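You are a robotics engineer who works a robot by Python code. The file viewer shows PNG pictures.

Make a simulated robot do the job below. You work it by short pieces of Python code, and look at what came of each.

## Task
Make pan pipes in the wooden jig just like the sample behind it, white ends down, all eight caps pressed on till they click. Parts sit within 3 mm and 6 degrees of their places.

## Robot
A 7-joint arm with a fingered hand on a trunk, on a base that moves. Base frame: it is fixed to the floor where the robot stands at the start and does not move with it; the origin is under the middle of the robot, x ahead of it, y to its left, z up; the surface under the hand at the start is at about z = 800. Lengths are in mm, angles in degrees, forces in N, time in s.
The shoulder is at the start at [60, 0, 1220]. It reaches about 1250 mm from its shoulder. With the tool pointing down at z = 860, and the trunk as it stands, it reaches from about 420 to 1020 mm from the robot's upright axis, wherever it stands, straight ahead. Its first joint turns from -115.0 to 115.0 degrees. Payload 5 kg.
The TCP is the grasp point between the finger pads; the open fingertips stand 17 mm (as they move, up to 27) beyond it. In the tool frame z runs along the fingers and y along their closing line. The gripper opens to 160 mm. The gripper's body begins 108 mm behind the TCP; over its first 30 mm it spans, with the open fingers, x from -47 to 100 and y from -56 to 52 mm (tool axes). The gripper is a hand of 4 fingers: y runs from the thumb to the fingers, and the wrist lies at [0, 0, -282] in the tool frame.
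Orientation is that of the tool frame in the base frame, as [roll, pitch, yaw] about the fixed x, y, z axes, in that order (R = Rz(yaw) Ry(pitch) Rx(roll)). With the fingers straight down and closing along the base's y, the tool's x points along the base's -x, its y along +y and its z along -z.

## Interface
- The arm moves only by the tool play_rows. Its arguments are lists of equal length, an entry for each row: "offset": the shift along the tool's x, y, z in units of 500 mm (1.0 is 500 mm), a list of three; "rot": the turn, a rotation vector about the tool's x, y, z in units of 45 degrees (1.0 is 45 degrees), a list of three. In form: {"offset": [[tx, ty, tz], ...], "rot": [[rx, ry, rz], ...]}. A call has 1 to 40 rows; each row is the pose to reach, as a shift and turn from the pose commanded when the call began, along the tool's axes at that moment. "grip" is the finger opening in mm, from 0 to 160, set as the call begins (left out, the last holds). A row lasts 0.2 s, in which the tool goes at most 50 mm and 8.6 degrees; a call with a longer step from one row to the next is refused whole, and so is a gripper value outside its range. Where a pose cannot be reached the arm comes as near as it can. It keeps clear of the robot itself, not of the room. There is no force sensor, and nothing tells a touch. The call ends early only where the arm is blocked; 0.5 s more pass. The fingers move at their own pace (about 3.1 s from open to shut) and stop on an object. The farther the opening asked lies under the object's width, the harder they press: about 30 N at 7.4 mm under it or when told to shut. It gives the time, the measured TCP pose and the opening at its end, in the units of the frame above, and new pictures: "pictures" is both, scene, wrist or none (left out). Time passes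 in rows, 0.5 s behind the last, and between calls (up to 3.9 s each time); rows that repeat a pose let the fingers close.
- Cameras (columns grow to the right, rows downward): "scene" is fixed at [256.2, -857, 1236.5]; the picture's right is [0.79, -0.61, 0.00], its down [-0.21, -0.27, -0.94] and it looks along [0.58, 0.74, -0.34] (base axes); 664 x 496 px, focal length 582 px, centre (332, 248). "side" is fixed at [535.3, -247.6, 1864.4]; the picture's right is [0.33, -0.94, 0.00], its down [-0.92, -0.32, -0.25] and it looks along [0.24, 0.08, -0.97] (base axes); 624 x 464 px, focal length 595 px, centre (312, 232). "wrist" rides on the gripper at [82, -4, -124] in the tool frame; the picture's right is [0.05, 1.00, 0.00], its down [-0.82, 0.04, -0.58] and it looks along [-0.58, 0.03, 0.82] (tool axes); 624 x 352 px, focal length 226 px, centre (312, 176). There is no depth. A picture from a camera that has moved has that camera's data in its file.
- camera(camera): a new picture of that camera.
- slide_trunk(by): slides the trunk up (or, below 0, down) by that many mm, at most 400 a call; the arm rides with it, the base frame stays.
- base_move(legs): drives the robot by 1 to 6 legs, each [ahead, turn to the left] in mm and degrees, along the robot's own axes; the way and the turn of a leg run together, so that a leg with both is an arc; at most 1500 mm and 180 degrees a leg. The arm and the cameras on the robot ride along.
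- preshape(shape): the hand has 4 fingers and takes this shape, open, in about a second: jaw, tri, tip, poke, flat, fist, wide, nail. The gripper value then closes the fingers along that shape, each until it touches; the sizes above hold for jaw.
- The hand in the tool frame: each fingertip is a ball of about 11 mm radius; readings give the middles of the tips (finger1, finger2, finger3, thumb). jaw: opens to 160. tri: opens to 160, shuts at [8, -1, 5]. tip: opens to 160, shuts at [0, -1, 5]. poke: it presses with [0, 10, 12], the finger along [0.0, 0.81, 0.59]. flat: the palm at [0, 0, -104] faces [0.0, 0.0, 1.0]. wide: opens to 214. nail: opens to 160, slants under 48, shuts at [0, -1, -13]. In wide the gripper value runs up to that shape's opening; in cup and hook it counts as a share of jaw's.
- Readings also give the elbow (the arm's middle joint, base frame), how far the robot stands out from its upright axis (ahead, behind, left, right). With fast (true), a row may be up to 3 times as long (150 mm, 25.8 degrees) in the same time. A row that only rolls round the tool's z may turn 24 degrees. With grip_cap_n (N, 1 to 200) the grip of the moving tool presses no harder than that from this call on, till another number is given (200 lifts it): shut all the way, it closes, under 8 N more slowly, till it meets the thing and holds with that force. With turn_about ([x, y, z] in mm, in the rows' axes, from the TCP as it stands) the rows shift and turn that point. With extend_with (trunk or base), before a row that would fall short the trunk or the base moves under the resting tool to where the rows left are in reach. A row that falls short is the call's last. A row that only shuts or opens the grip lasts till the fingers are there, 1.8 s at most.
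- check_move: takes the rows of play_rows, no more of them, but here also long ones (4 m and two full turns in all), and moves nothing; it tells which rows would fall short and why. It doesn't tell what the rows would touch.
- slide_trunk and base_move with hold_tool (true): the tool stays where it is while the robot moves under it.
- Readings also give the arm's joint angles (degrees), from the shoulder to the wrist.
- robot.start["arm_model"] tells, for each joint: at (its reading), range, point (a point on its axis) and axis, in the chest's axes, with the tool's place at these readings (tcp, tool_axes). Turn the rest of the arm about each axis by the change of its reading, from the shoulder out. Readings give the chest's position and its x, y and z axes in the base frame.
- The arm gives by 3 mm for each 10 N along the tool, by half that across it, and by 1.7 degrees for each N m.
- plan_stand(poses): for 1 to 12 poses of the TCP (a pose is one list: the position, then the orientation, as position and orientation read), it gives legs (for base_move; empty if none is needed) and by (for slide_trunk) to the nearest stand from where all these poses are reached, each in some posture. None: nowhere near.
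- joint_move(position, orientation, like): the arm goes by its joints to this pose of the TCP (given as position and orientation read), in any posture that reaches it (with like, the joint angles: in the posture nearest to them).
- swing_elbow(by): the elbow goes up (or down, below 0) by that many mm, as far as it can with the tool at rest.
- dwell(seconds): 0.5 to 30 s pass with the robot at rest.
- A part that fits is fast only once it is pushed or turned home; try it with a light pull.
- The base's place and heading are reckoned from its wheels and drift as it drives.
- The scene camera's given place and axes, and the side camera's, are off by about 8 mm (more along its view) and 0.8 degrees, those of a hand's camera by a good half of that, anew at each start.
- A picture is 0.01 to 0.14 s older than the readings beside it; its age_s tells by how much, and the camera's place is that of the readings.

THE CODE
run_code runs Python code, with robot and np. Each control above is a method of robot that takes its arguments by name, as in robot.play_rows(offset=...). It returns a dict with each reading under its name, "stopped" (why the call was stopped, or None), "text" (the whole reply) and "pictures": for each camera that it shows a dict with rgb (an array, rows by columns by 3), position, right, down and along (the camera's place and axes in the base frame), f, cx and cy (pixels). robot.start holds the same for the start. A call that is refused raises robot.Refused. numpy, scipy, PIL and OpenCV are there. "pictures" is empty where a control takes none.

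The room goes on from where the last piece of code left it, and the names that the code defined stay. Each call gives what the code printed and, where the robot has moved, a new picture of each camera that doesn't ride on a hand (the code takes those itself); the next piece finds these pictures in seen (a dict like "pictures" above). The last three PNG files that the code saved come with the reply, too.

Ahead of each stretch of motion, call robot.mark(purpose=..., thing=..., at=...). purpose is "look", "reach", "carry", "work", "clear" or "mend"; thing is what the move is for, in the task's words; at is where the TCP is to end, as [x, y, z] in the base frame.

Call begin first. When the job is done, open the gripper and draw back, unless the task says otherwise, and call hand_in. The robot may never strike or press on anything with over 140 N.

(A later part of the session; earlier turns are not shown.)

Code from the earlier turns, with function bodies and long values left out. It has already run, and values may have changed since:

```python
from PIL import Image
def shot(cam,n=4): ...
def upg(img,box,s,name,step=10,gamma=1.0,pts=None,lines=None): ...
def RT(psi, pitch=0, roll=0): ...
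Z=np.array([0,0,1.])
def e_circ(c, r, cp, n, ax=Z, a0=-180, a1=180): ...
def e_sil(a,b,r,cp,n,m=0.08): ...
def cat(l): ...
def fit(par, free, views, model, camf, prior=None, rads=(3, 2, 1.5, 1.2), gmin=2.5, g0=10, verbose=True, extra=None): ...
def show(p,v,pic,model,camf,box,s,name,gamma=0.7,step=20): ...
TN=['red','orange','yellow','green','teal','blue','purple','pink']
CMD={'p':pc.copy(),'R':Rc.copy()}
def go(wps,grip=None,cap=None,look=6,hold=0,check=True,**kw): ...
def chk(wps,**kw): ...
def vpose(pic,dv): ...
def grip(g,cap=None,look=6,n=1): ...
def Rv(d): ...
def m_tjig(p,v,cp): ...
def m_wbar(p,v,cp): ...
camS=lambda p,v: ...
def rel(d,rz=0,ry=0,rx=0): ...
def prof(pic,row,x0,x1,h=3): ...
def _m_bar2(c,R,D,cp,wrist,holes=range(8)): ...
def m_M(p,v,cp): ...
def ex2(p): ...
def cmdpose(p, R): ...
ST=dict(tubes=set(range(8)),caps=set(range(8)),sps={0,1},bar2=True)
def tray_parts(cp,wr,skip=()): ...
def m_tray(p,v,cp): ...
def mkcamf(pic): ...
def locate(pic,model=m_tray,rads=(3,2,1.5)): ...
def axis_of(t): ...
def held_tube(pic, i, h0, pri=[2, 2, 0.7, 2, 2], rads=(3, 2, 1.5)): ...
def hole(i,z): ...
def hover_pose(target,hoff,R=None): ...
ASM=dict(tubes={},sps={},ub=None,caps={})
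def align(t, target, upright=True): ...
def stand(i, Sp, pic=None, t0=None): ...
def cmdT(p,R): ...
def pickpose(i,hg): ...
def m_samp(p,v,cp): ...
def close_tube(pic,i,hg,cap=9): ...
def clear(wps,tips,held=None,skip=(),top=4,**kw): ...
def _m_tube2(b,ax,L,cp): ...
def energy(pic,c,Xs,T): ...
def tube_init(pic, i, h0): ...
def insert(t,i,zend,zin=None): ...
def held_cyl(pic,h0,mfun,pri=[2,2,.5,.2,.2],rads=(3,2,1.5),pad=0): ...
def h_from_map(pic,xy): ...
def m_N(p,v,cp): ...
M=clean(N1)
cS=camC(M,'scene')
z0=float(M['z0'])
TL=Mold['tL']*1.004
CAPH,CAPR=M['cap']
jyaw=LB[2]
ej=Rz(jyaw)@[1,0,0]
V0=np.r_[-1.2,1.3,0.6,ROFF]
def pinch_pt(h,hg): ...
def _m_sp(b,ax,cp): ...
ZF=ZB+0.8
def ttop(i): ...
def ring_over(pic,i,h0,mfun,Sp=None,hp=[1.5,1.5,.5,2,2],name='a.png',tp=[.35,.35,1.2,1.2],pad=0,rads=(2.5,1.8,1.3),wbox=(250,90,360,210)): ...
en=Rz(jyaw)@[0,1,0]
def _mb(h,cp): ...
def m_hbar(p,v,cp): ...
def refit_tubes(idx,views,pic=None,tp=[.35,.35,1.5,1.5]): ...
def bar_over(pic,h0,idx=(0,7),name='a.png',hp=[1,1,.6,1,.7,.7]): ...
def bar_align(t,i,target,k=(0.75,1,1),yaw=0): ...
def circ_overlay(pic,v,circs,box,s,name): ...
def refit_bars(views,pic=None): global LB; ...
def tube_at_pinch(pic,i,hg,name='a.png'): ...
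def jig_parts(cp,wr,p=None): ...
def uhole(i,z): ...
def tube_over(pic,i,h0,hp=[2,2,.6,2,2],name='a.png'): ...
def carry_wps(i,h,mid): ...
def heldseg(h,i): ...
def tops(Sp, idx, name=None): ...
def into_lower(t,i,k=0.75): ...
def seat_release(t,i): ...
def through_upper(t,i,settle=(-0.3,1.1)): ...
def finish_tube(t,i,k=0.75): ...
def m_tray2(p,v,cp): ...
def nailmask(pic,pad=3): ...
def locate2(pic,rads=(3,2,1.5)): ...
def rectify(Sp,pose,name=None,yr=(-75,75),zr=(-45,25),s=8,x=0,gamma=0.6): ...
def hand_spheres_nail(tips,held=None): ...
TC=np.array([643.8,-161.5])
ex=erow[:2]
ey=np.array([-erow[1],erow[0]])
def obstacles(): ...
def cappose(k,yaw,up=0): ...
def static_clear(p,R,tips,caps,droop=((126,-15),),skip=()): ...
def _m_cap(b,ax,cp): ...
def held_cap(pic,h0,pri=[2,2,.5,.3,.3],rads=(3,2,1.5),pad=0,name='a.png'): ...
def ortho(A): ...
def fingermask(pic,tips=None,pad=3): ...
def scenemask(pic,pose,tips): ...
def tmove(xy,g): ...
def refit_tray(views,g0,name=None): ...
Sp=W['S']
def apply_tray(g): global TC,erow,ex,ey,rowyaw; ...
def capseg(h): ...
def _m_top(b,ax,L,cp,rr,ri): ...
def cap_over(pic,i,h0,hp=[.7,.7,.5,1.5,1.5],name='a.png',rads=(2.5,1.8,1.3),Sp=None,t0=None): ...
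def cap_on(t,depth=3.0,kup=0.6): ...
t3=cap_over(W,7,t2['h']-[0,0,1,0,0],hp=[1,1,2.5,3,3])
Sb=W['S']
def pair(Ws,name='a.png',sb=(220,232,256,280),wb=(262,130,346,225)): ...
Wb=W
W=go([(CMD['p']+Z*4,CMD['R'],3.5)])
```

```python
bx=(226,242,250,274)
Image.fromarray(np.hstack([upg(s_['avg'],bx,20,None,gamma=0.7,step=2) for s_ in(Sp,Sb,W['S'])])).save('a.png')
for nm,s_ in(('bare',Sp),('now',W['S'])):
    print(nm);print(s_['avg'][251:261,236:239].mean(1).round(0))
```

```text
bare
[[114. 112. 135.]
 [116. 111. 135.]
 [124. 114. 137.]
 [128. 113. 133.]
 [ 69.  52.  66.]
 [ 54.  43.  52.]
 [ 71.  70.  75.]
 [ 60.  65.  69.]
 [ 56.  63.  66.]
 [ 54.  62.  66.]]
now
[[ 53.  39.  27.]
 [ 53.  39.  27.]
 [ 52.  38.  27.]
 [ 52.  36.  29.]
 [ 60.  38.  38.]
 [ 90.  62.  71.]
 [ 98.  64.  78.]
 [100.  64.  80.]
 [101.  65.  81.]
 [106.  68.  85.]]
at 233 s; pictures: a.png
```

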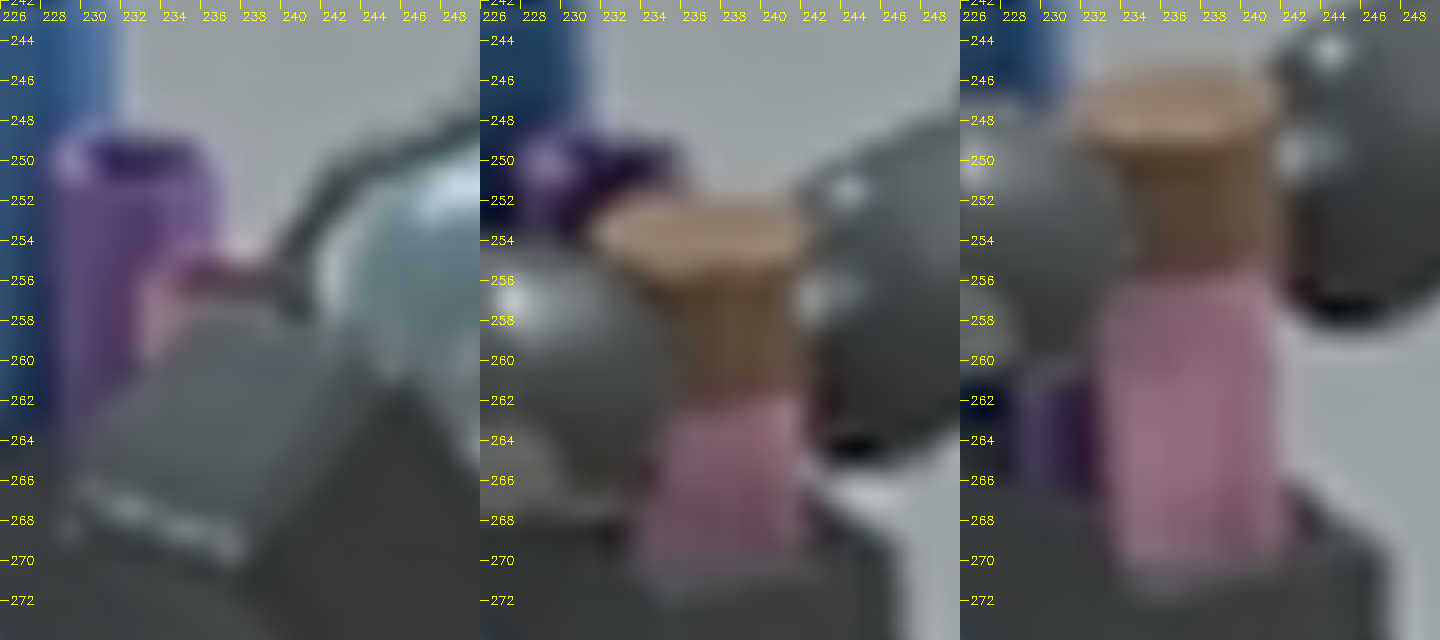

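```python
Wb=W
W=grip(0,cap=2,n=4)
W['S']=shot('scene',10)[0]
pair([Wb,W])
print(W['S']['avg'][251:261,236:239].mean(1).round(0))
```

```text
t=234.6 gap=10.8 stopped=None | cmd [694.83 -84.31 898.78] | read-cmd [-1.53  1.51  1.32] [-0.13 -0.12 -0.17] | cam-cmd [ 1.29  1.12 -0.84] [-0.1  -0.26 -0.13]
  tips [[30.3, 112.8, -6.6], [-0.8, 14.3, -11.8], [-31.1, 113.0, -4.9], [-0.1, -20.9, -14.0]] q [-10.8, 45.4, 43.1, 123.7, -56.9, 36.1, -118.3] chest [130.8, -104.5, 1220.2]
[[ 55.  40.  28.]
 [ 55.  41.  30.]
 [ 54.  40.  29.]
 [ 54.  37.  30.]
 [ 61.  39.  39.]
 [ 92.  64.  72.]
 [100.  66.  80.]
 [101.  65.  81.]
 [102.  65.  82.]
 [105.  68.  84.]]
at 235 s; pictures: scene, side, a.png
```

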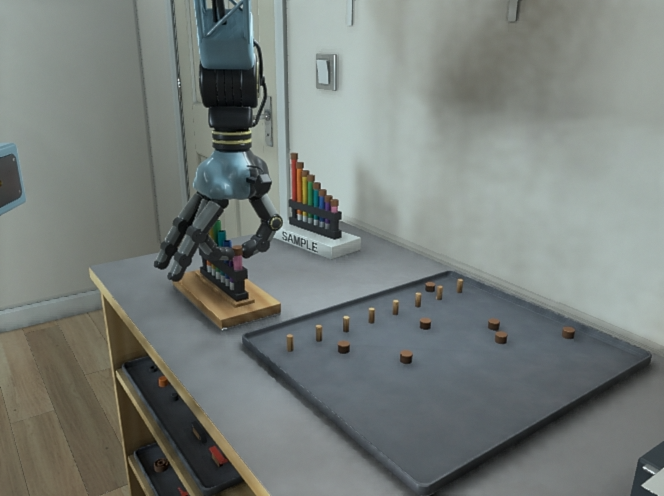

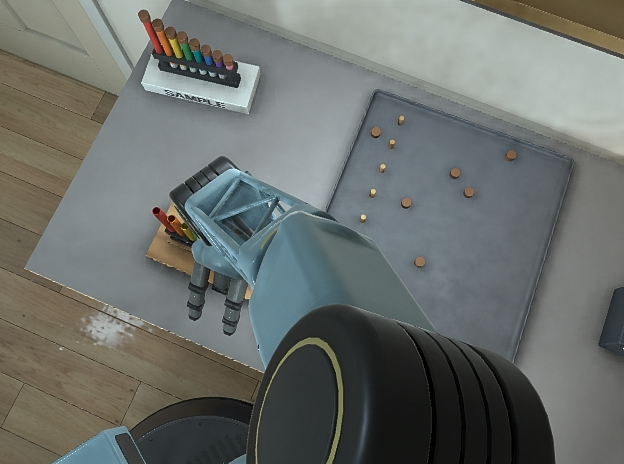

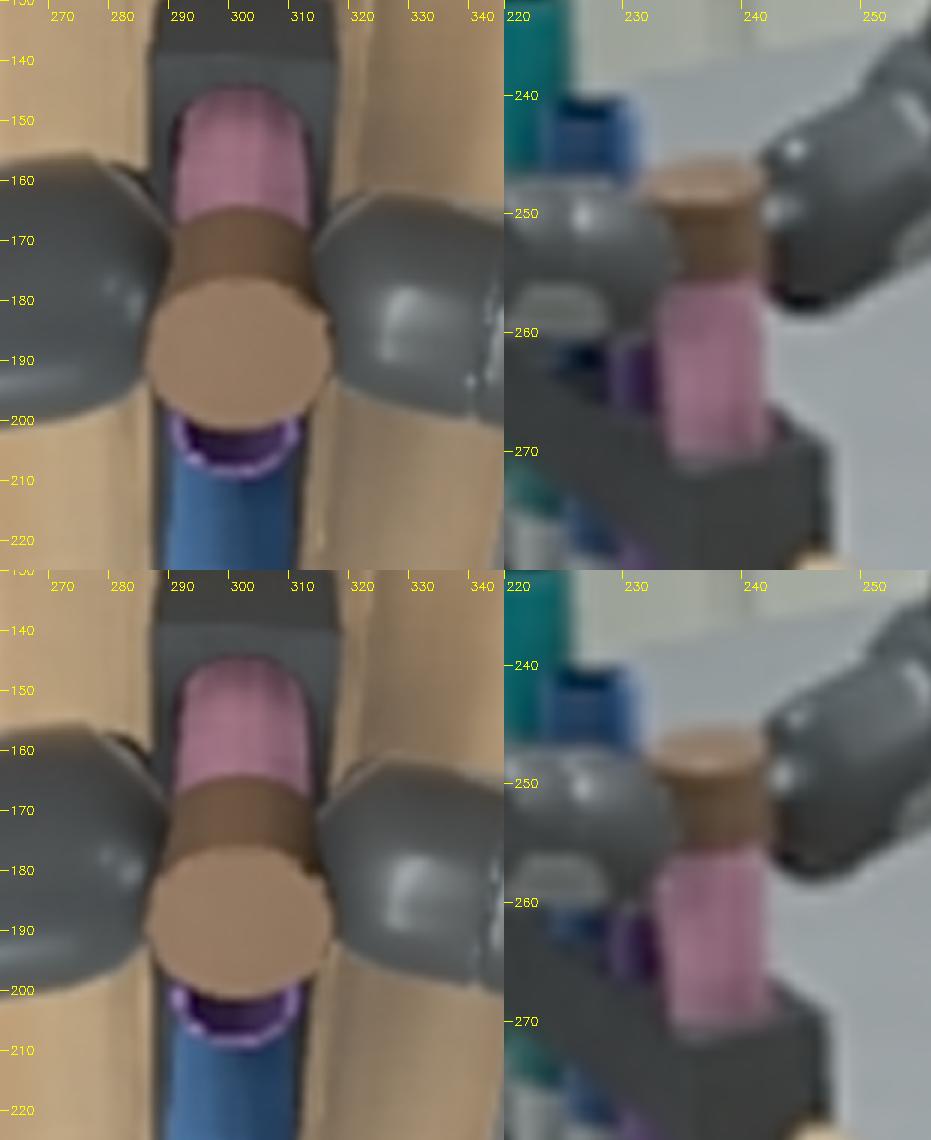

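```python
def cap_z(Sp,i,z_guess,mask=None,name=None,verbose=True):
    # height of cap i's top, from the scene picture alone
    S2=dict(Sp);S2['mask']=mask
    def mod(p,v,cp):
        t=p['t'];b=np.r_[hole(i,0)[:2]+en[:2]*t[0],t[1]-CAPH];top=b+Z*CAPH
        return (*cat([e_circ(b,CAPR,cp,14,Z,-60,60),e_circ(top,CAPR,cp,10,Z,-60,60),e_circ(top,CAPR,cp,10,Z,120,240),e_sil(b,top,CAPR,cp,5,.15)]),[])
    t0=np.array([0,z_guess]);a=fit({'t':t0},['t'],{'s':S2},mod,camS,{'t':(t0,[1.5,3])},rads=(2,1.5),verbose=False)
    if verbose: print(TN[i],'cap: across %.1f, top above nominal tube top %.2f'%(a['t'][0],a['t'][1]-ZF-TL[i]))
    if name: q=cS.proj(hole(i,z_guess-6));show(a,'s',S2,mod,camS,(q[0]-15,q[1]-15,q[0]+15,q[1]+15),20,name)
    return a['t'][1]-ZF-TL[i]
go([(CMD['p']-Z*12.3,CMD['R'],5)],look=0)
grip(25,cap=200,look=0)
W=go([(CMD['p']+Z*26,CMD['R'],14)])
W['S']=shot('scene',12)[0];S_before=W['S']
cap_z(W['S'],7,ZF+TL[7]+4,scenemask(W['S'],vpose(W,V0),W['r']['fingertips']),'b.png')
Wa=W
W=grip(0,cap=15);W['S']=shot('scene',10)[0]
pair([Wa,W])
```

```text
rows 3 t=235.6 gap=10.9 stopped=None | cmd [694.83 -84.31 886.48] | read-cmd [1.17 1.11 3.22] [-0.01  0.07 -0.27]
  tips [[30.0, 115.4, -6.8], [-0.8, 14.3, -11.8], [-29.9, 114.7, -7.0], [-0.1, -20.9, -14.0]] q [-11.7, 46.3, 41.8, 123.5, -58.2, 35.2, -117.4] chest [130.8, -104.4, 1220.2]
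t=237.1 gap=24.3 stopped=None | cmd [694.83 -84.31 886.48] | read-cmd [1.37 1.11 3.42] [-0.13 -0.12 -0.17]
  tips [[29.9, 124.9, -15.2], [0.1, 23.2, -12.7], [-29.6, 124.6, -13.9], [-0.2, -26.6, -12.8]] q [-11.7, 46.3, 41.8, 123.5, -58.2, 35.2, -117.3] chest [130.8, -104.5, 1220.2]
rows 3 t=238.2 gap=24.5 stopped=None | cmd [694.83 -84.31 912.48] | read-cmd [-1.83  2.61  2.52] [-0.13 -0.12 -0.17] | cam-cmd [-0.17  3.36  1.79] [-0.09 -0.12 -0.16]
  tips [[29.9, 124.9, -15.2], [0.1, 23.2, -12.7], [-30.0, 123.2, -15.0], [-0.2, -26.6, -12.8]] q [-9.8, 44.1, 44.5, 123.9, -55.3, 37.1, -119.6] chest [130.8, -104.5, 1220.2]
pink cap: across -0.3, top above nominal tube top 3.83
t=239.9 gap=0.1 stopped=None | cmd [694.83 -84.31 912.48] | read-cmd [-1.93  2.31  2.22] [-0.13 -0.12 -0.17] | cam-cmd [-0.21  3.08  1.5 ] [-0.08 -0.09 -0.17]
  tips [[29.0, 124.2, -13.6], [0.1, 7.2, -11.2], [-30.8, 124.5, -13.6], [-0.6, -12.4, -14.2]] q [-9.8, 44.1, 44.5, 123.9, -55.3, 37.1, -119.6] chest [130.8, -104.5, 1220.2]
at 240 s; pictures: scene, side, b.png, a.png
```

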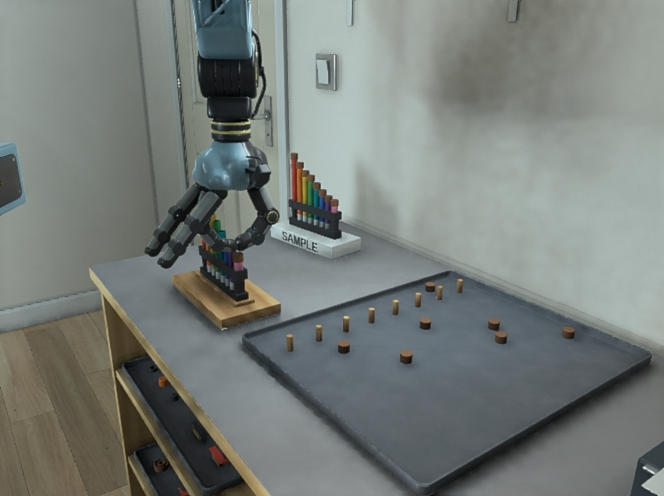

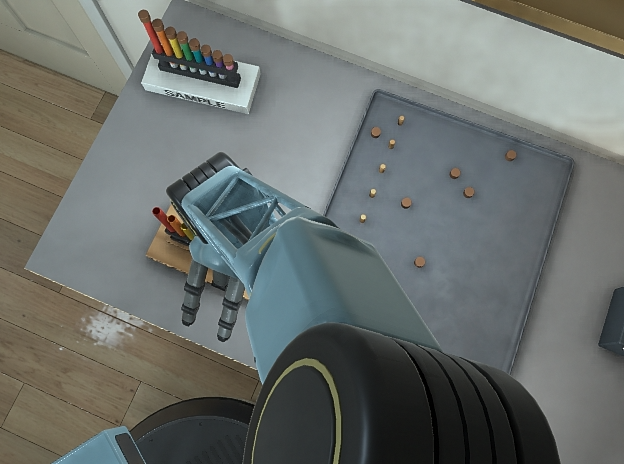

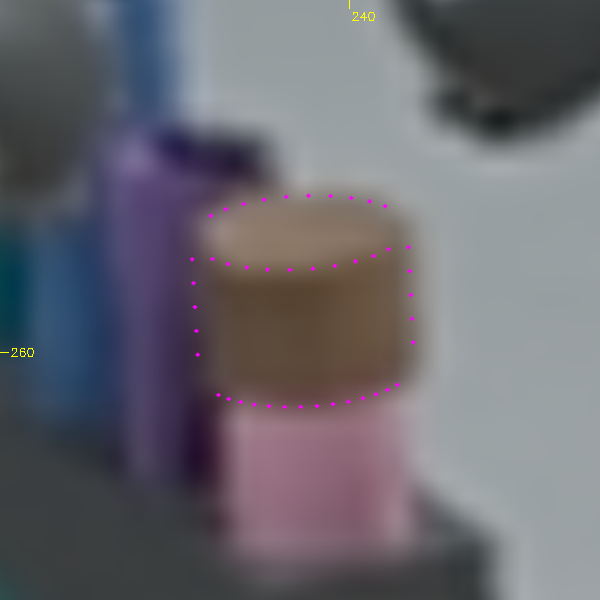

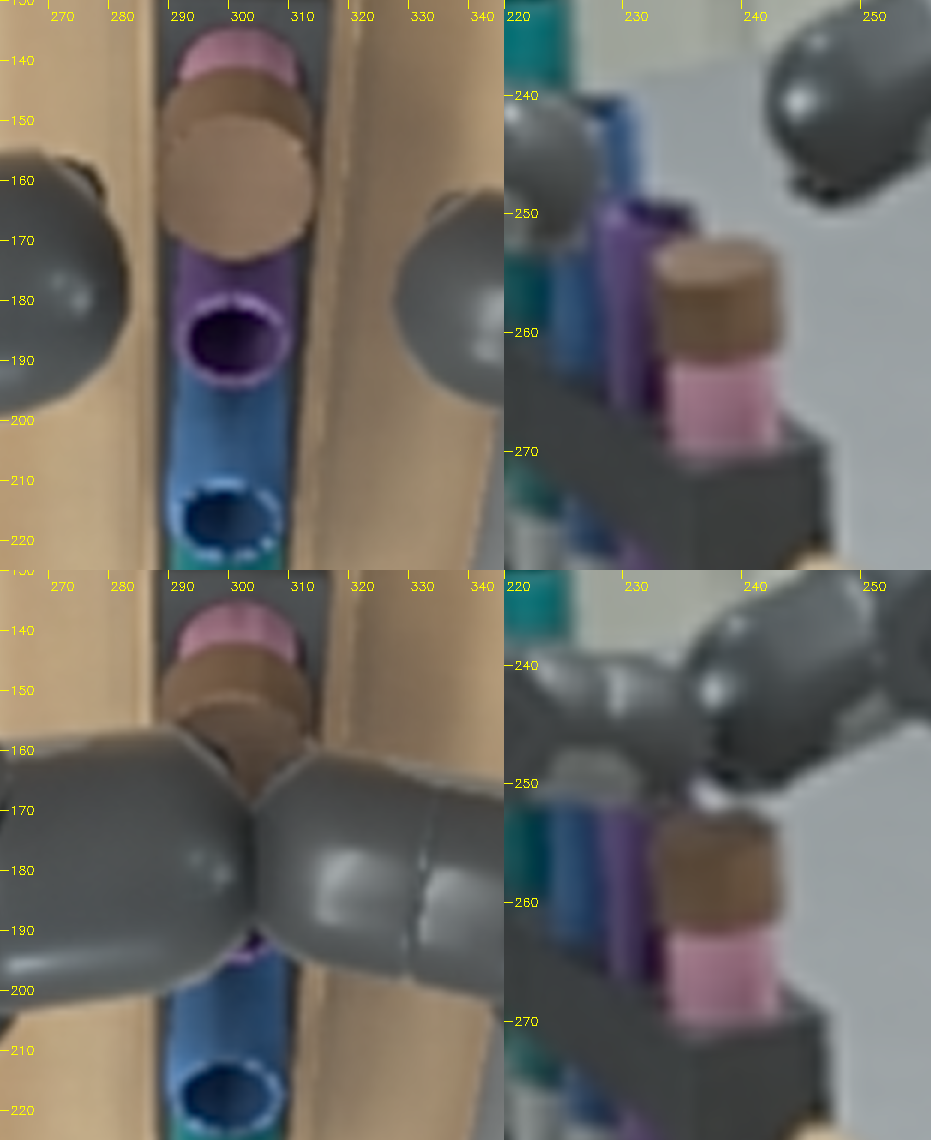

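```python
robot.mark(purpose='work',thing='cap on the pink tube',at=(CMD['p']-Z*17.5).tolist())
Wa=W
W=go([(CMD['p']-Z*17.5+np.array([0.6,-0.3,0]),CMD['R'],4)]);W['S']=shot('scene',12)[0]
pair([Wa,W])
cap_z(W['S'],7,ZF+TL[7]+3.5,scenemask(W['S'],vpose(W,V0+[0,0,9,0,0,0]),W['r']['fingertips']),'b.png')
for s_ in(S_before,Wa['S'],W['S']): print(s_['avg'][259:266,236:239].mean(1)[:,2].round(0))
```

```text
rows 5 t=241.4 gap=0.1 stopped=None | cmd [695.43 -84.61 894.98] | read-cmd [-0.33  1.81 11.22] [-0.06 -0.53 -0.27] | cam-cmd [2.29 2.24 8.68] [-0.1  -0.65 -0.15]
  tips [[30.1, 95.6, 3.7], [-0.8, 7.3, -13.7], [-30.5, 95.1, 4.4], [-0.1, -10.7, -15.8]] q [-10.7, 44.9, 43.3, 123.7, -56.6, 36.1, -118.5] chest [128.6, -105.5, 1219.7]
pink cap: across -0.2, top above nominal tube top 3.79
[30. 31. 33. 48. 91. 95. 93.]
[30. 31. 33. 49. 92. 96. 93.]
[30. 31. 35. 56. 90. 93. 92.]
at 242 s; pictures: scene, side, a.png, b.png
```

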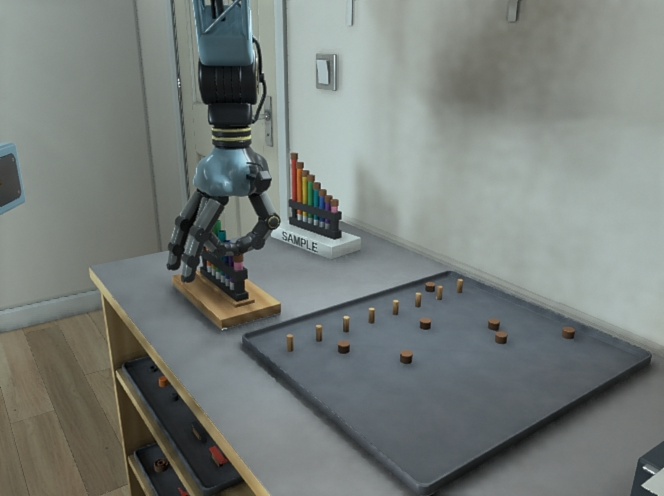

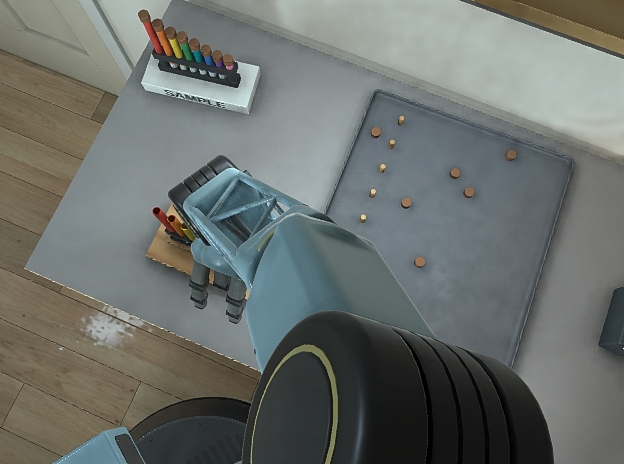

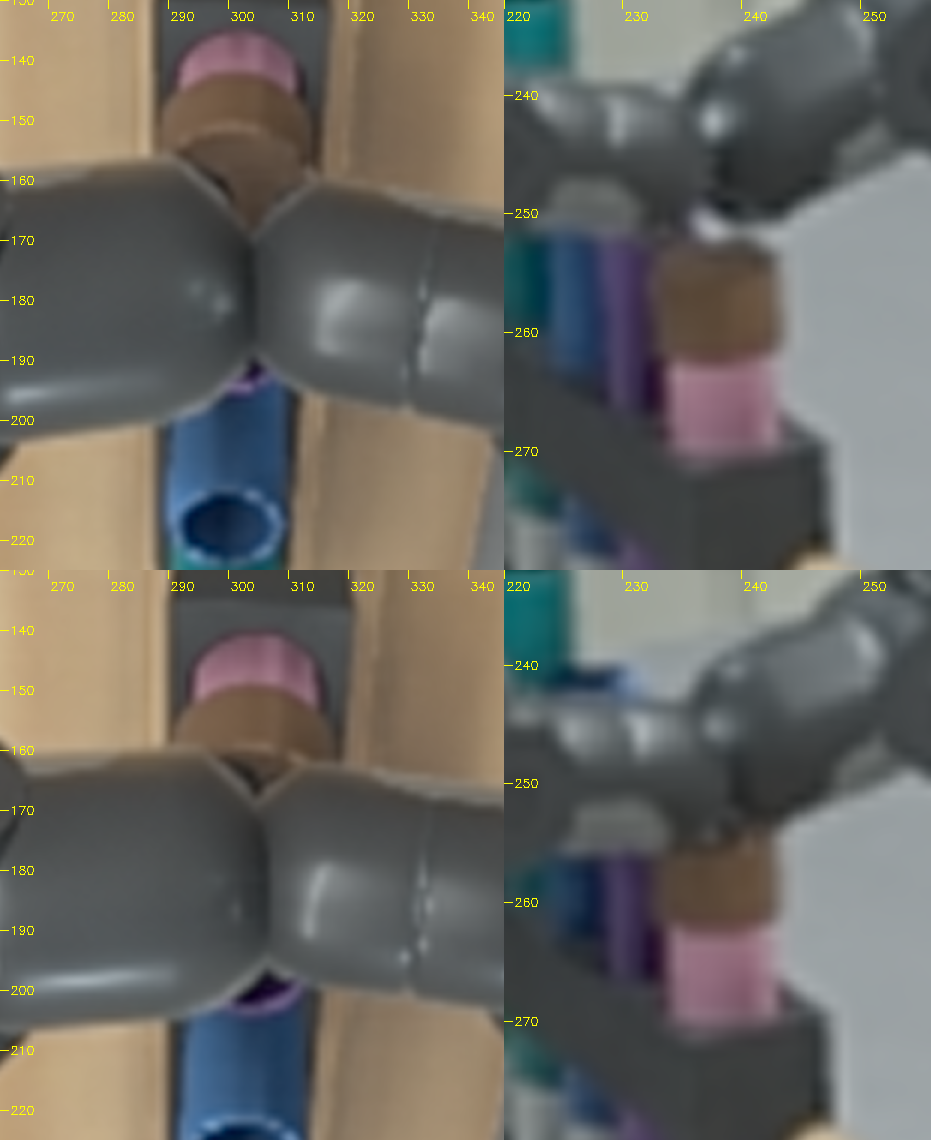

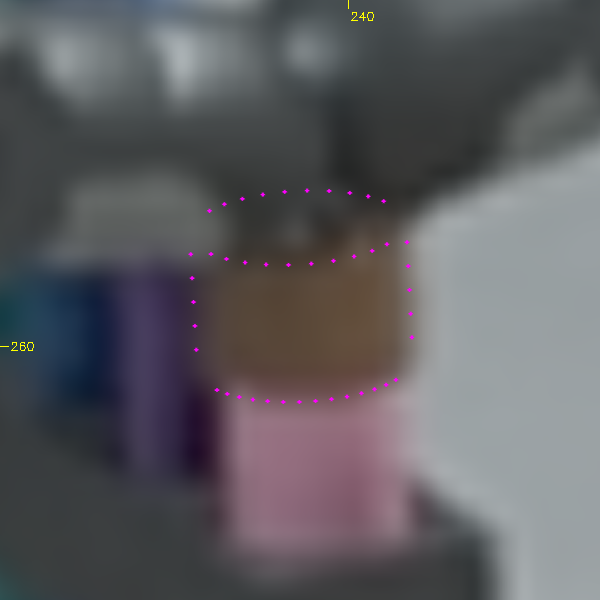

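```python
robot.mark(purpose='clear',thing='cap on the pink tube',at=(CMD['p']+Z*26).tolist())
r=go([(CMD['p']+Z*26,CMD['R'],14)],look=0)
CAPD=8.0
ASM['caps'][7]=hole(7,ZF+TL[7]-CAPD)
print(r["joints allow a turn about the tool's z of"])
CPIN=np.array([0.3,-1.5,-1.7])
TOPEN=[[30,125,-15],[0.3,24,-12],[-30,125,-15],[0.2,-28,-13.5]]
obstacles1=obstacles
def obstacles():
    o=obstacles1();o['rim far']=(np.r_[TC+ex*447,z0+6],np.r_[TC+ex*447-ey*400,z0+6],2.5);return o
DROOP=((126,-15),(118,-10),(110,-5),(103,-3))
for k in sorted(ST['caps']):
    res=[]
    for yaw in (range(-130,95,5) if k==1 else range(20,95,5)):
        R=RT(yaw);p=np.r_[M['cxy'][k],z0]-R@CPIN
        rest=[j for j in ST['caps'] if j!=k] if k!=1 else []
        c=static_clear(p,R,TOPEN,rest,droop=DROOP)[0]
        if c[1][0]>2: res.append((yaw,c[1][0],c[0]))
    print('cap',k,M['cxy'][k].round(1),res)
```

```text
rows 3 t=243.0 gap=0.1 stopped=None | cmd [695.43 -84.61 920.98] | read-cmd [0.57 1.01 1.12] [-0.12 -0.02 -0.17]
  tips [[30.1, 93.9, 4.8], [0.1, 6.0, -12.4], [-30.5, 95.1, 4.4], [0.0, -11.0, -15.3]] q [-9.2, 43.6, 45.3, 123.7, -54.3, 37.7, -120.4] chest [130.5, -104.5, 1219.8]
[360.0, -60.0]
cap 1 [ 746.4 -294.7] [(-130, 7.7, 'peg teal'), (-125, 8.6, 'peg teal'), (-120, 10.6, 'peg teal'), (-115, 13.5, 'peg teal'), (-110, 17.0, 'peg teal'), (-105, 20.5, 'peg green'), (-100, 12.4, 'peg green'), (-95, 4.5, 'peg green'), (-70, 6.3, 'peg green'), (-65, 6.6, 'peg pink'), (-60, 2.7, 'peg purple')]
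cap 2 [ 797.6 -372.8] [(30, 4.9, 'cap1'), (65, 6.5, 'cap1'), (70, 13.8, 'cap1'), (75, 21.5, 'cap1'), (80, 23.3, 'rim near'), (85, 25.1, 'rim near'), (90, 24.1, 'rim near')]
cap 3 [ 896.5 -319.8] [(80, 4.6, 'peg purple'), (85, 11.3, 'cap1'), (90, 3.1, 'cap2')]
cap 4 [1012.7 -227.4] [(70, 6.3, 'peg yellow'), (75, 4.5, 'rim left')]
cap 5 [ 979.8 -390. ] [(20, 3.3, 'peg red'), (50, 9.6, 'cap3'), (80, 4.7, 'cap3'), (85, 13.7, 'cap3'), (90, 15.4, 'cap6')]
cap 6 [ 951.6 -423.8] [(25, 3.7, 'cap3'), (30, 5.9, 'cap3'), (55, 3.0, 'cap3'), (60, 11.9, 'cap3'), (65, 15.9, 'cap2'), (70, 22.1, 'cap5'), (75, 19.9, 'cap5'), (80, 14.4, 'cap2'), (85, 11.9, 'cap2'), (90, 13.1, 'cap5')]
cap 7 [1046.2 -480.3] []
at 243 s; pictures: scene, side
```

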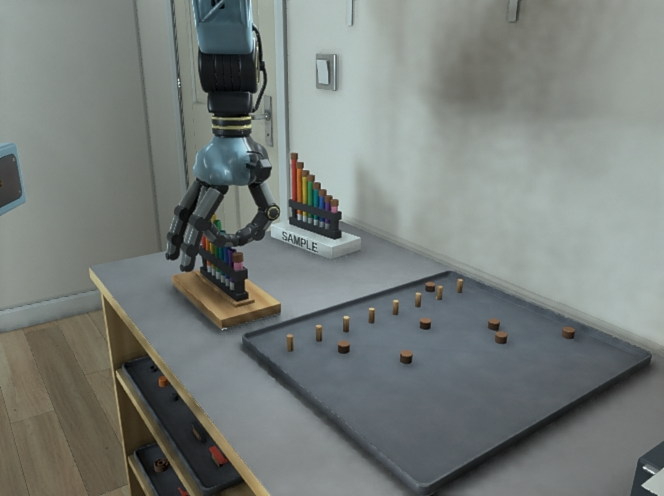

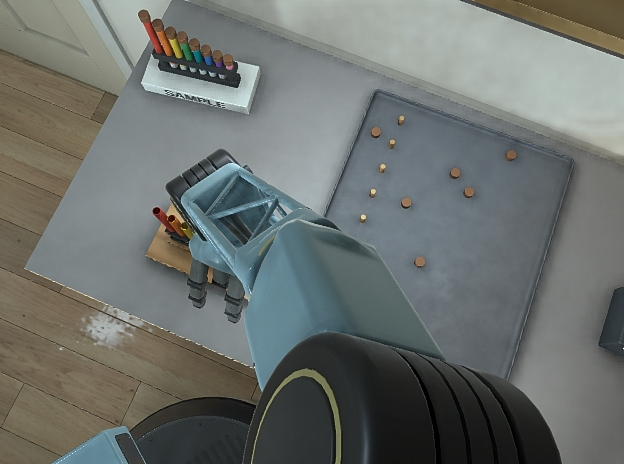

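```python
CPIN=np.array([0.3,-1.3,-1.2])
def reach_cap(k,yaw,mid,run=True,g=27,above=26):
    pc,Rc=cappose(k,yaw,0.6)
    wps=mid+[(pc+Z*above,Rc,None,16),(pc,Rc,9)]
    m=clear(wps,TOPEN,top=5);chk(wps)
    if not run: return wps
    robot.mark(purpose='reach',thing='cap',at=pc.tolist())
    W=go(wps,grip=g,cap=200)
    a=locate2(W);hm=h_from_map(W,M['cxy'][k]);print('map',hm)
    h=held_cap(W,hm,pri=[2,2,.5,.2,.2]);print('off the pinch',h[:3]-CPIN)
    return W,h
print(robot.start['arm_model']['joints'][-1] if 'joints' in robot.start['arm_model'] else robot.start['arm_model'].keys())
mid=[(np.array([735,-200,915.]),RT(82),None,60)]
wps=reach_cap(2,78,mid,run=False)
```

```text
dict_keys(['at', 'range', 'point', 'axis', 'slides', 'tcp', 'tool_axes'])
rows 13 [('cap2', (6.6, 'thumb', 13.0)), ('jig pink', (18.7, 'f2', 1.0)), ('jig purple', (22.9, 'thumb', 0.0)), ('rim near', (23.2, 'f1', 13.0)), ('jig blue', (28.9, 'thumb', 0.0))]
13 every row is in reach
fingertips at the last pose, as now bent (base frame): [[698.0, -382.0, 801.0], [791.0, -371.0, 820.0], [710.0, -323.0, 802.0], [807.0, -375.0, 822.0]]
at 243 s; pictures: scene, side
```

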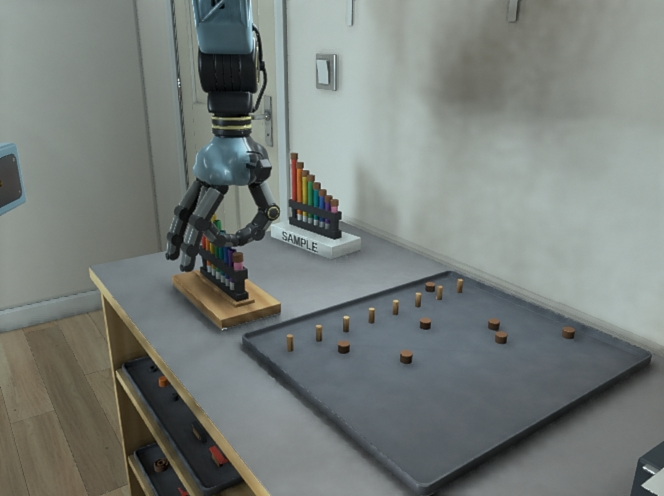

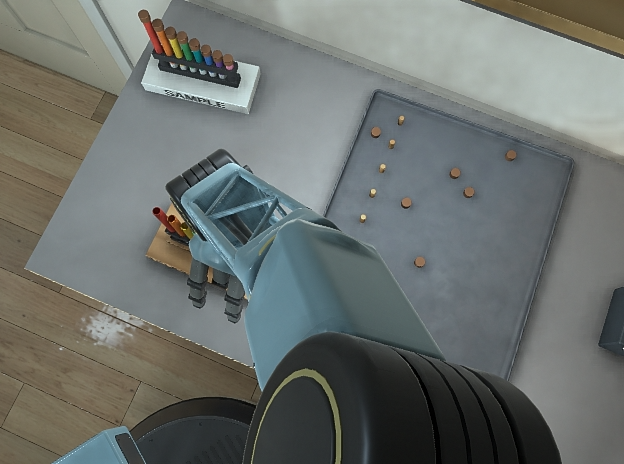

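```python
W,h=reach_cap(2,78,mid)
print(robot.start['arm_model']['range'], W['r']["joints allow a turn about the tool's z of"])
```

```text
rows 13 [('cap2', (6.6, 'thumb', 13.0)), ('jig pink', (18.7, 'f2', 1.0)), ('jig purple', (22.9, 'thumb', 0.0)), ('rim near', (23.2, 'f1', 13.0)), ('jig blue', (28.9, 'thumb', 0.0))]
13 every row is in reach
fingertips at the last pose, as now bent (base frame): [[698.0, -382.0, 801.0], [791.0, -371.0, 820.0], [710.0, -323.0, 802.0], [807.0, -375.0, 822.0]]
rows 13 t=246.0 gap=27.1 stopped=None | cmd [ 797.52 -373.55  805.26] | read-cmd [-0.42  1.15  1.14] [0.01 0.26 0.1 ] | cam-cmd [ 0.67  1.89 -0.94] [-0.02  0.28  0.1 ]
  tips [[30.5, 124.2, -15.4], [-0.5, 23.9, -12.5], [-29.7, 124.9, -15.0], [-0.8, -26.0, -14.0]] q [7.9, 60.7, 36.8, 101.6, -57.1, 38.7, -145.0] chest [130.5, -104.6, 1219.9]
{'w': (190, 0.17)}
true-cmd [-0.36  0.61  1.09  0.27  0.3   0.32] [0.06 0.07 0.07 0.03 0.02 0.03]
map [-0.22 -0.43 -0.27 -0.14  0.19]
{'w': (42, 0.24)}
cap in tool [-0.21 -0.57 -0.55 -0.09  0.17] [0.26 0.07 0.41 0.19 0.2 ]
off the pinch [-0.51  0.73  0.65]
[[-112.0, 112.0], [-18.0, 155.0], [-147.0, 147.0], [2.0, 147.0], [-164.0, 164.0], [-115.0, 115.0], [-172.0, 172.0]] [360.0, -30.0]
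at 246 s; pictures: scene, side, a.png
```

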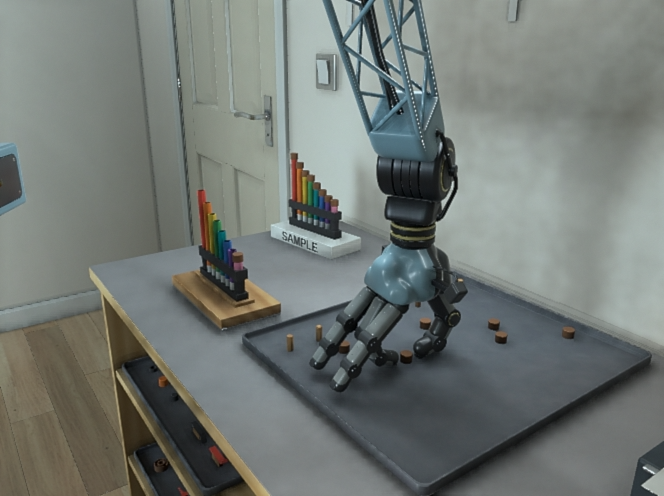

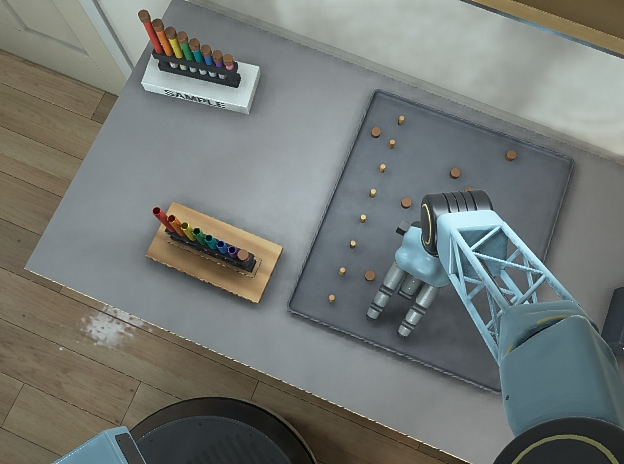

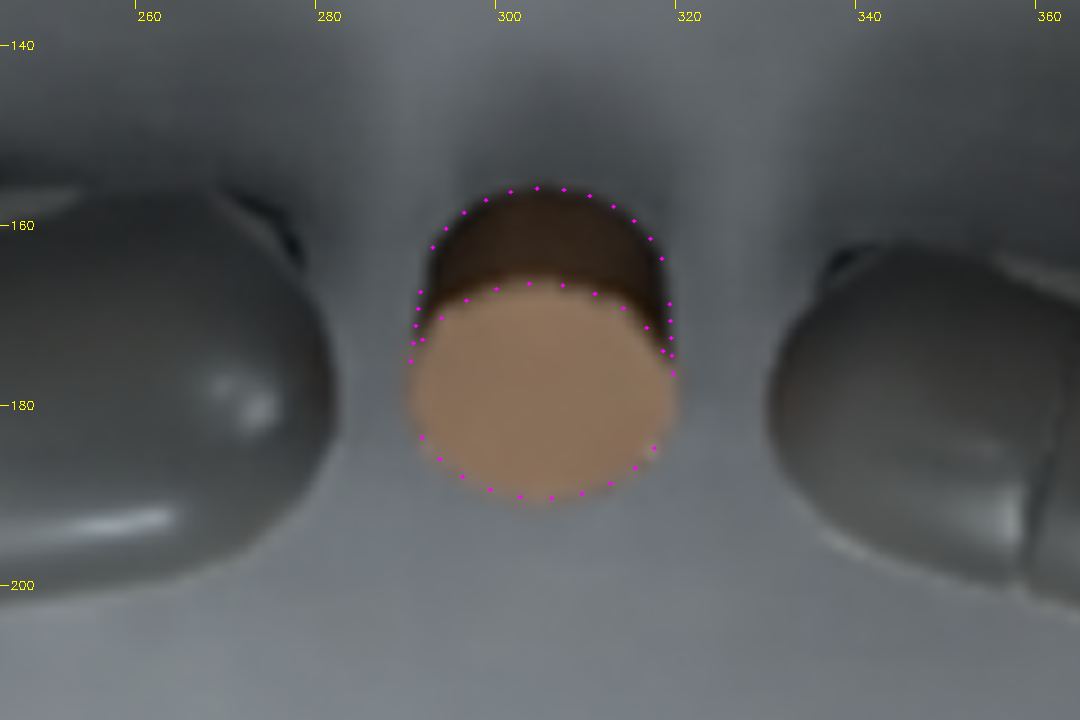

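```python
def pinch_cap(W,h):
    d=h[:3]-CPIN;d[1]*=0.5
    W=go([rel(d)],grip=0,cap=5,hold=4) if np.linalg.norm(d)>0.7 else grip(0,cap=5)
    if np.linalg.norm(d)>0.7: h=h-np.r_[d,0,0]
    h=held_cap(W,h,pri=[1.2,1.2,.7,1.5,1.5],name='b.png');return W,h
def carry_cap(k,i,h,mid,tips,gap=10,lift=22,roll=-1.0):
    hn=h.copy();hn[1]-=0.3
    ph,Rh=hover_pose(ttop(i)+Z*gap,hn[:3],RT(jyaw,roll=roll))
    ST['caps'].discard(k)
    wps=[(CMD['p']+Z*lift,CMD['R'],9,8)]+mid+[(ph-ej*38+Z*14,Rh,None,22),(ph,Rh,16)]
    clear(wps,tips,held=capseg(h),top=5)
    robot.mark(purpose='carry',thing='cap for the %s tube'%TN[i],at=(ph-Z*(gap+CAPD)).tolist())
    W=go(wps)
    h=held_cap(W,hn,pri=[1.2,1.2,1,2.5,2.5],name=None)
    t=cap_over(W,i,h)
    return W,t
W,h=pinch_cap(W,h)
if 11.5<W['r']['finger_gap']<17.5:
    W,t=carry_cap(2,6,h,[(np.array([775,-310,890.]),RT(80),None,45)],W['r']['fingertips'])
```

```text
rows 5 t=248.3 gap=13.3 stopped=None | cmd [ 797.27 -372.98  804.6 ] | read-cmd [-1.37  1.28  4.7 ] [0.22 1.24 0.1 ] | cam-cmd [-0.16  3.17  2.85] [0.23 1.28 0.18]
  tips [[30.2, 108.6, -3.7], [-0.3, 16.3, -12.1], [-31.0, 109.2, -3.3], [-0.3, -21.0, -14.0]] q [8.0, 60.9, 37.3, 101.1, -56.2, 40.1, -145.8] chest [130.9, -105.6, 1220.1]
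{'w': (32, 0.1)}
cap in tool [ 0.63 -0.65 -0.71  0.78 -1.9 ] [0.32 0.12 0.51 0.56 0.76]
rows 15 [('jig purple', (1.1, 'held', 15.0)), ('jig blue', (4.1, 'held', 15.0)), ('jig pink', (8.2, 'held', 13.75)), ('jig teal', (22.3, 'held', 15.0)), ('rim near', (22.7, 'f1', 0.0))]
rows 15 t=251.8 gap=13.2 stopped=None | cmd [698.65 -65.96 918.45] | read-cmd [-0.15 -0.54  1.65] [0.1  0.24 0.13] | cam-cmd [1.48 1.08 0.58] [0.05 0.13 0.26]
  tips [[30.5, 101.1, 2.0], [-0.3, 16.3, -12.1], [-30.6, 100.2, 1.3], [-0.3, -21.0, -14.0]] q [-11.1, 43.7, 44.9, 123.3, -54.0, 36.9, -119.7] chest [130.1, -105.4, 1219.6]
{'w': (34, 0.33)}
cap in tool [ 1.14 -0.9  -1.84 -0.53 -2.14] [0.39 0.15 0.59 0.71 0.92]
{'w': (193, 0.2), 's': (183, 0.29)}
true-cmd [0.66 0.45 1.34 0.07 0.15 0.17] held [ 0.74 -0.87 -1.17 -0.45 -2.06] radii [7.09 6.93]
tube top rel hole [ 0.87 -0.61] tube lean [ 0.55 -0.44] | cap bottom rel tube top (along,across,up) [-1.67 -1.14 11.06] lean [ 0.48 -3.07]
at 252 s; pictures: scene, side, b.png, a.png
```

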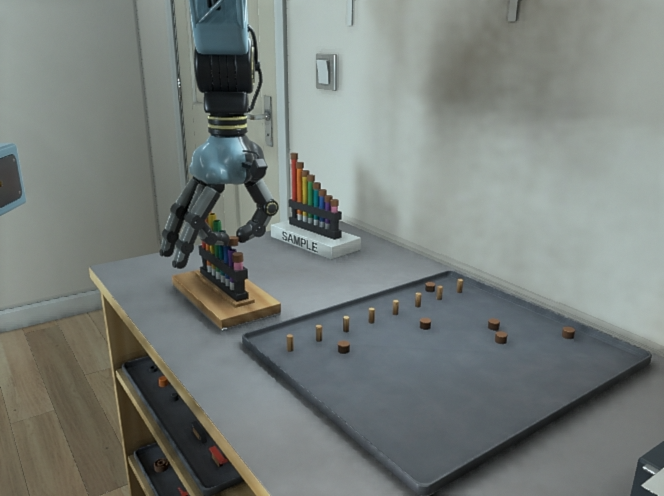

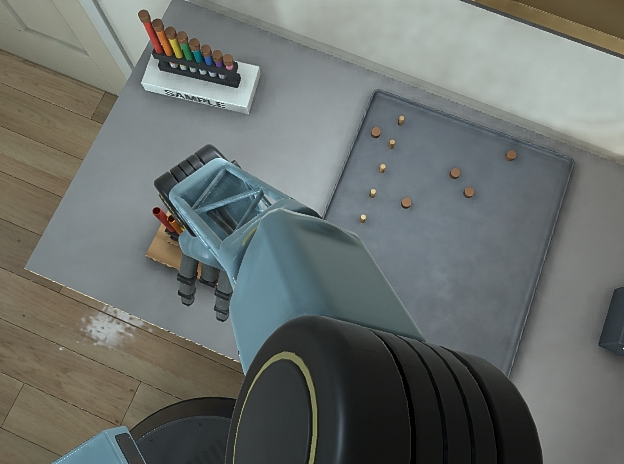

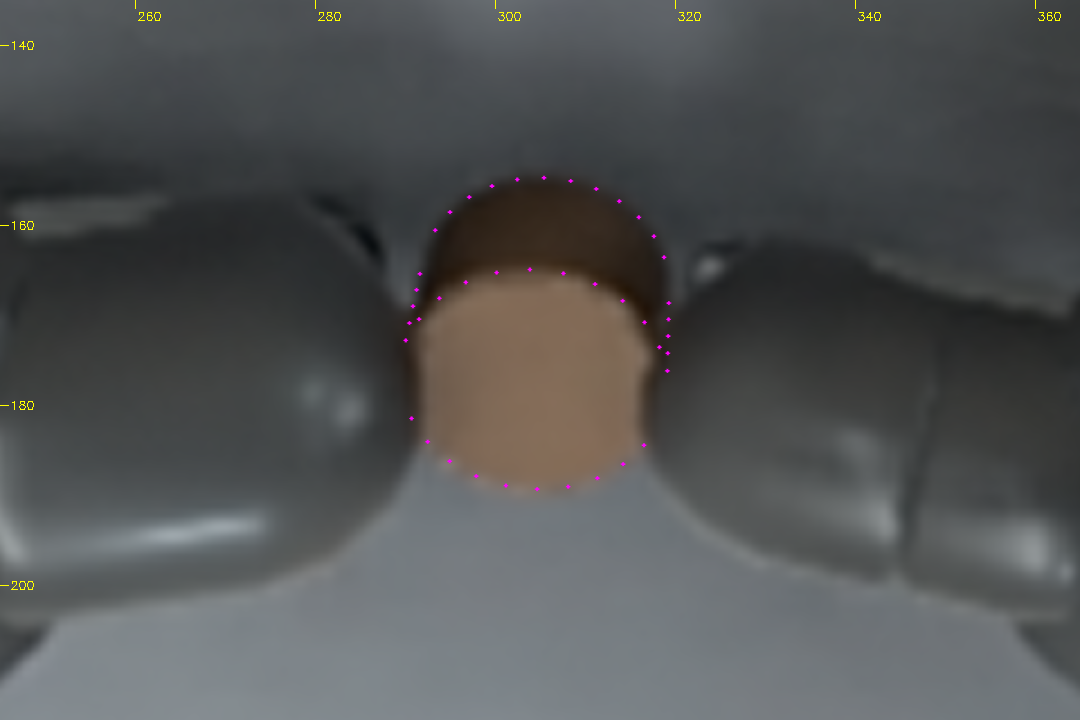

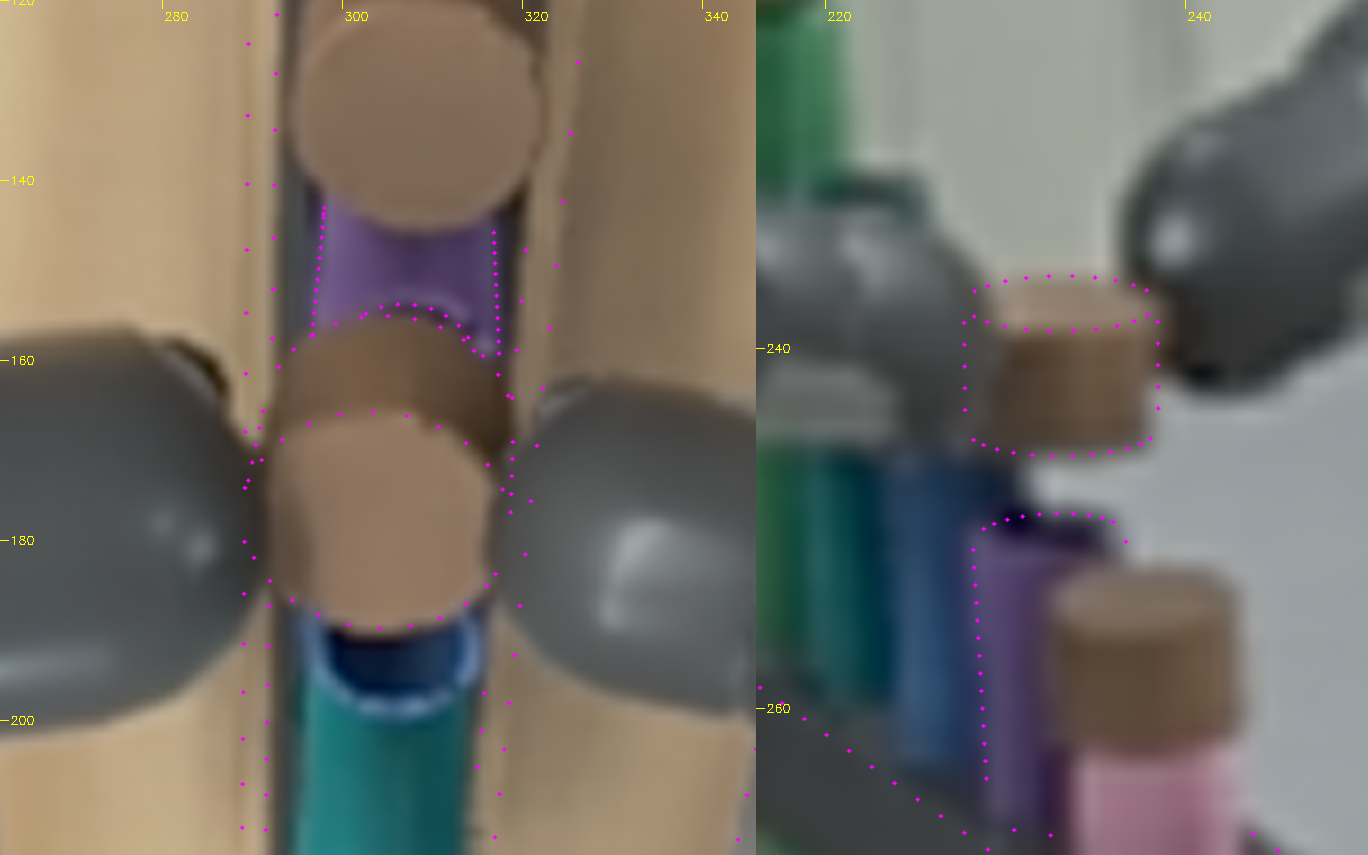

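```python
Wh=W
W=cap_on(t,kup=0.8)
ASM['tubes'][6]=np.r_[hole(6,0)[:2],0,0]
t1=cap_over(W,6,t['h'],hp=[.7,.7,1.5,3,3])
```

```text
rows 5 t=253.0 gap=13.2 stopped=None | cmd [697.71 -64.2  904.37] | read-cmd [-0.21  1.5   2.33] [0.03 0.5  0.03] | cam-cmd [0.58 0.96 1.72] [0.17 0.41 0.18]
  tips [[30.5, 101.1, 2.0], [-0.3, 16.3, -12.1], [-30.6, 100.2, 1.3], [-0.3, -21.0, -14.0]] q [-13.3, 43.3, 42.0, 125.1, -58.3, 32.4, -115.2] chest [130.4, -105.5, 1219.5]
{'w': (185, 0.21), 's': (147, 0.26)}
true-cmd [-0.64  0.96  1.95  0.15  0.22  0.05] held [ 0.44 -1.65 -1.31 -0.44  1.92] radii [7.26 6.84]
tube top rel hole [ 1.12 -0.01] tube lean [0.73 0.06] | cap bottom rel tube top (along,across,up) [ 0.44 -0.04 -2.23] lean [-0.    3.28]
at 253 s; pictures: scene, side, a.png
```

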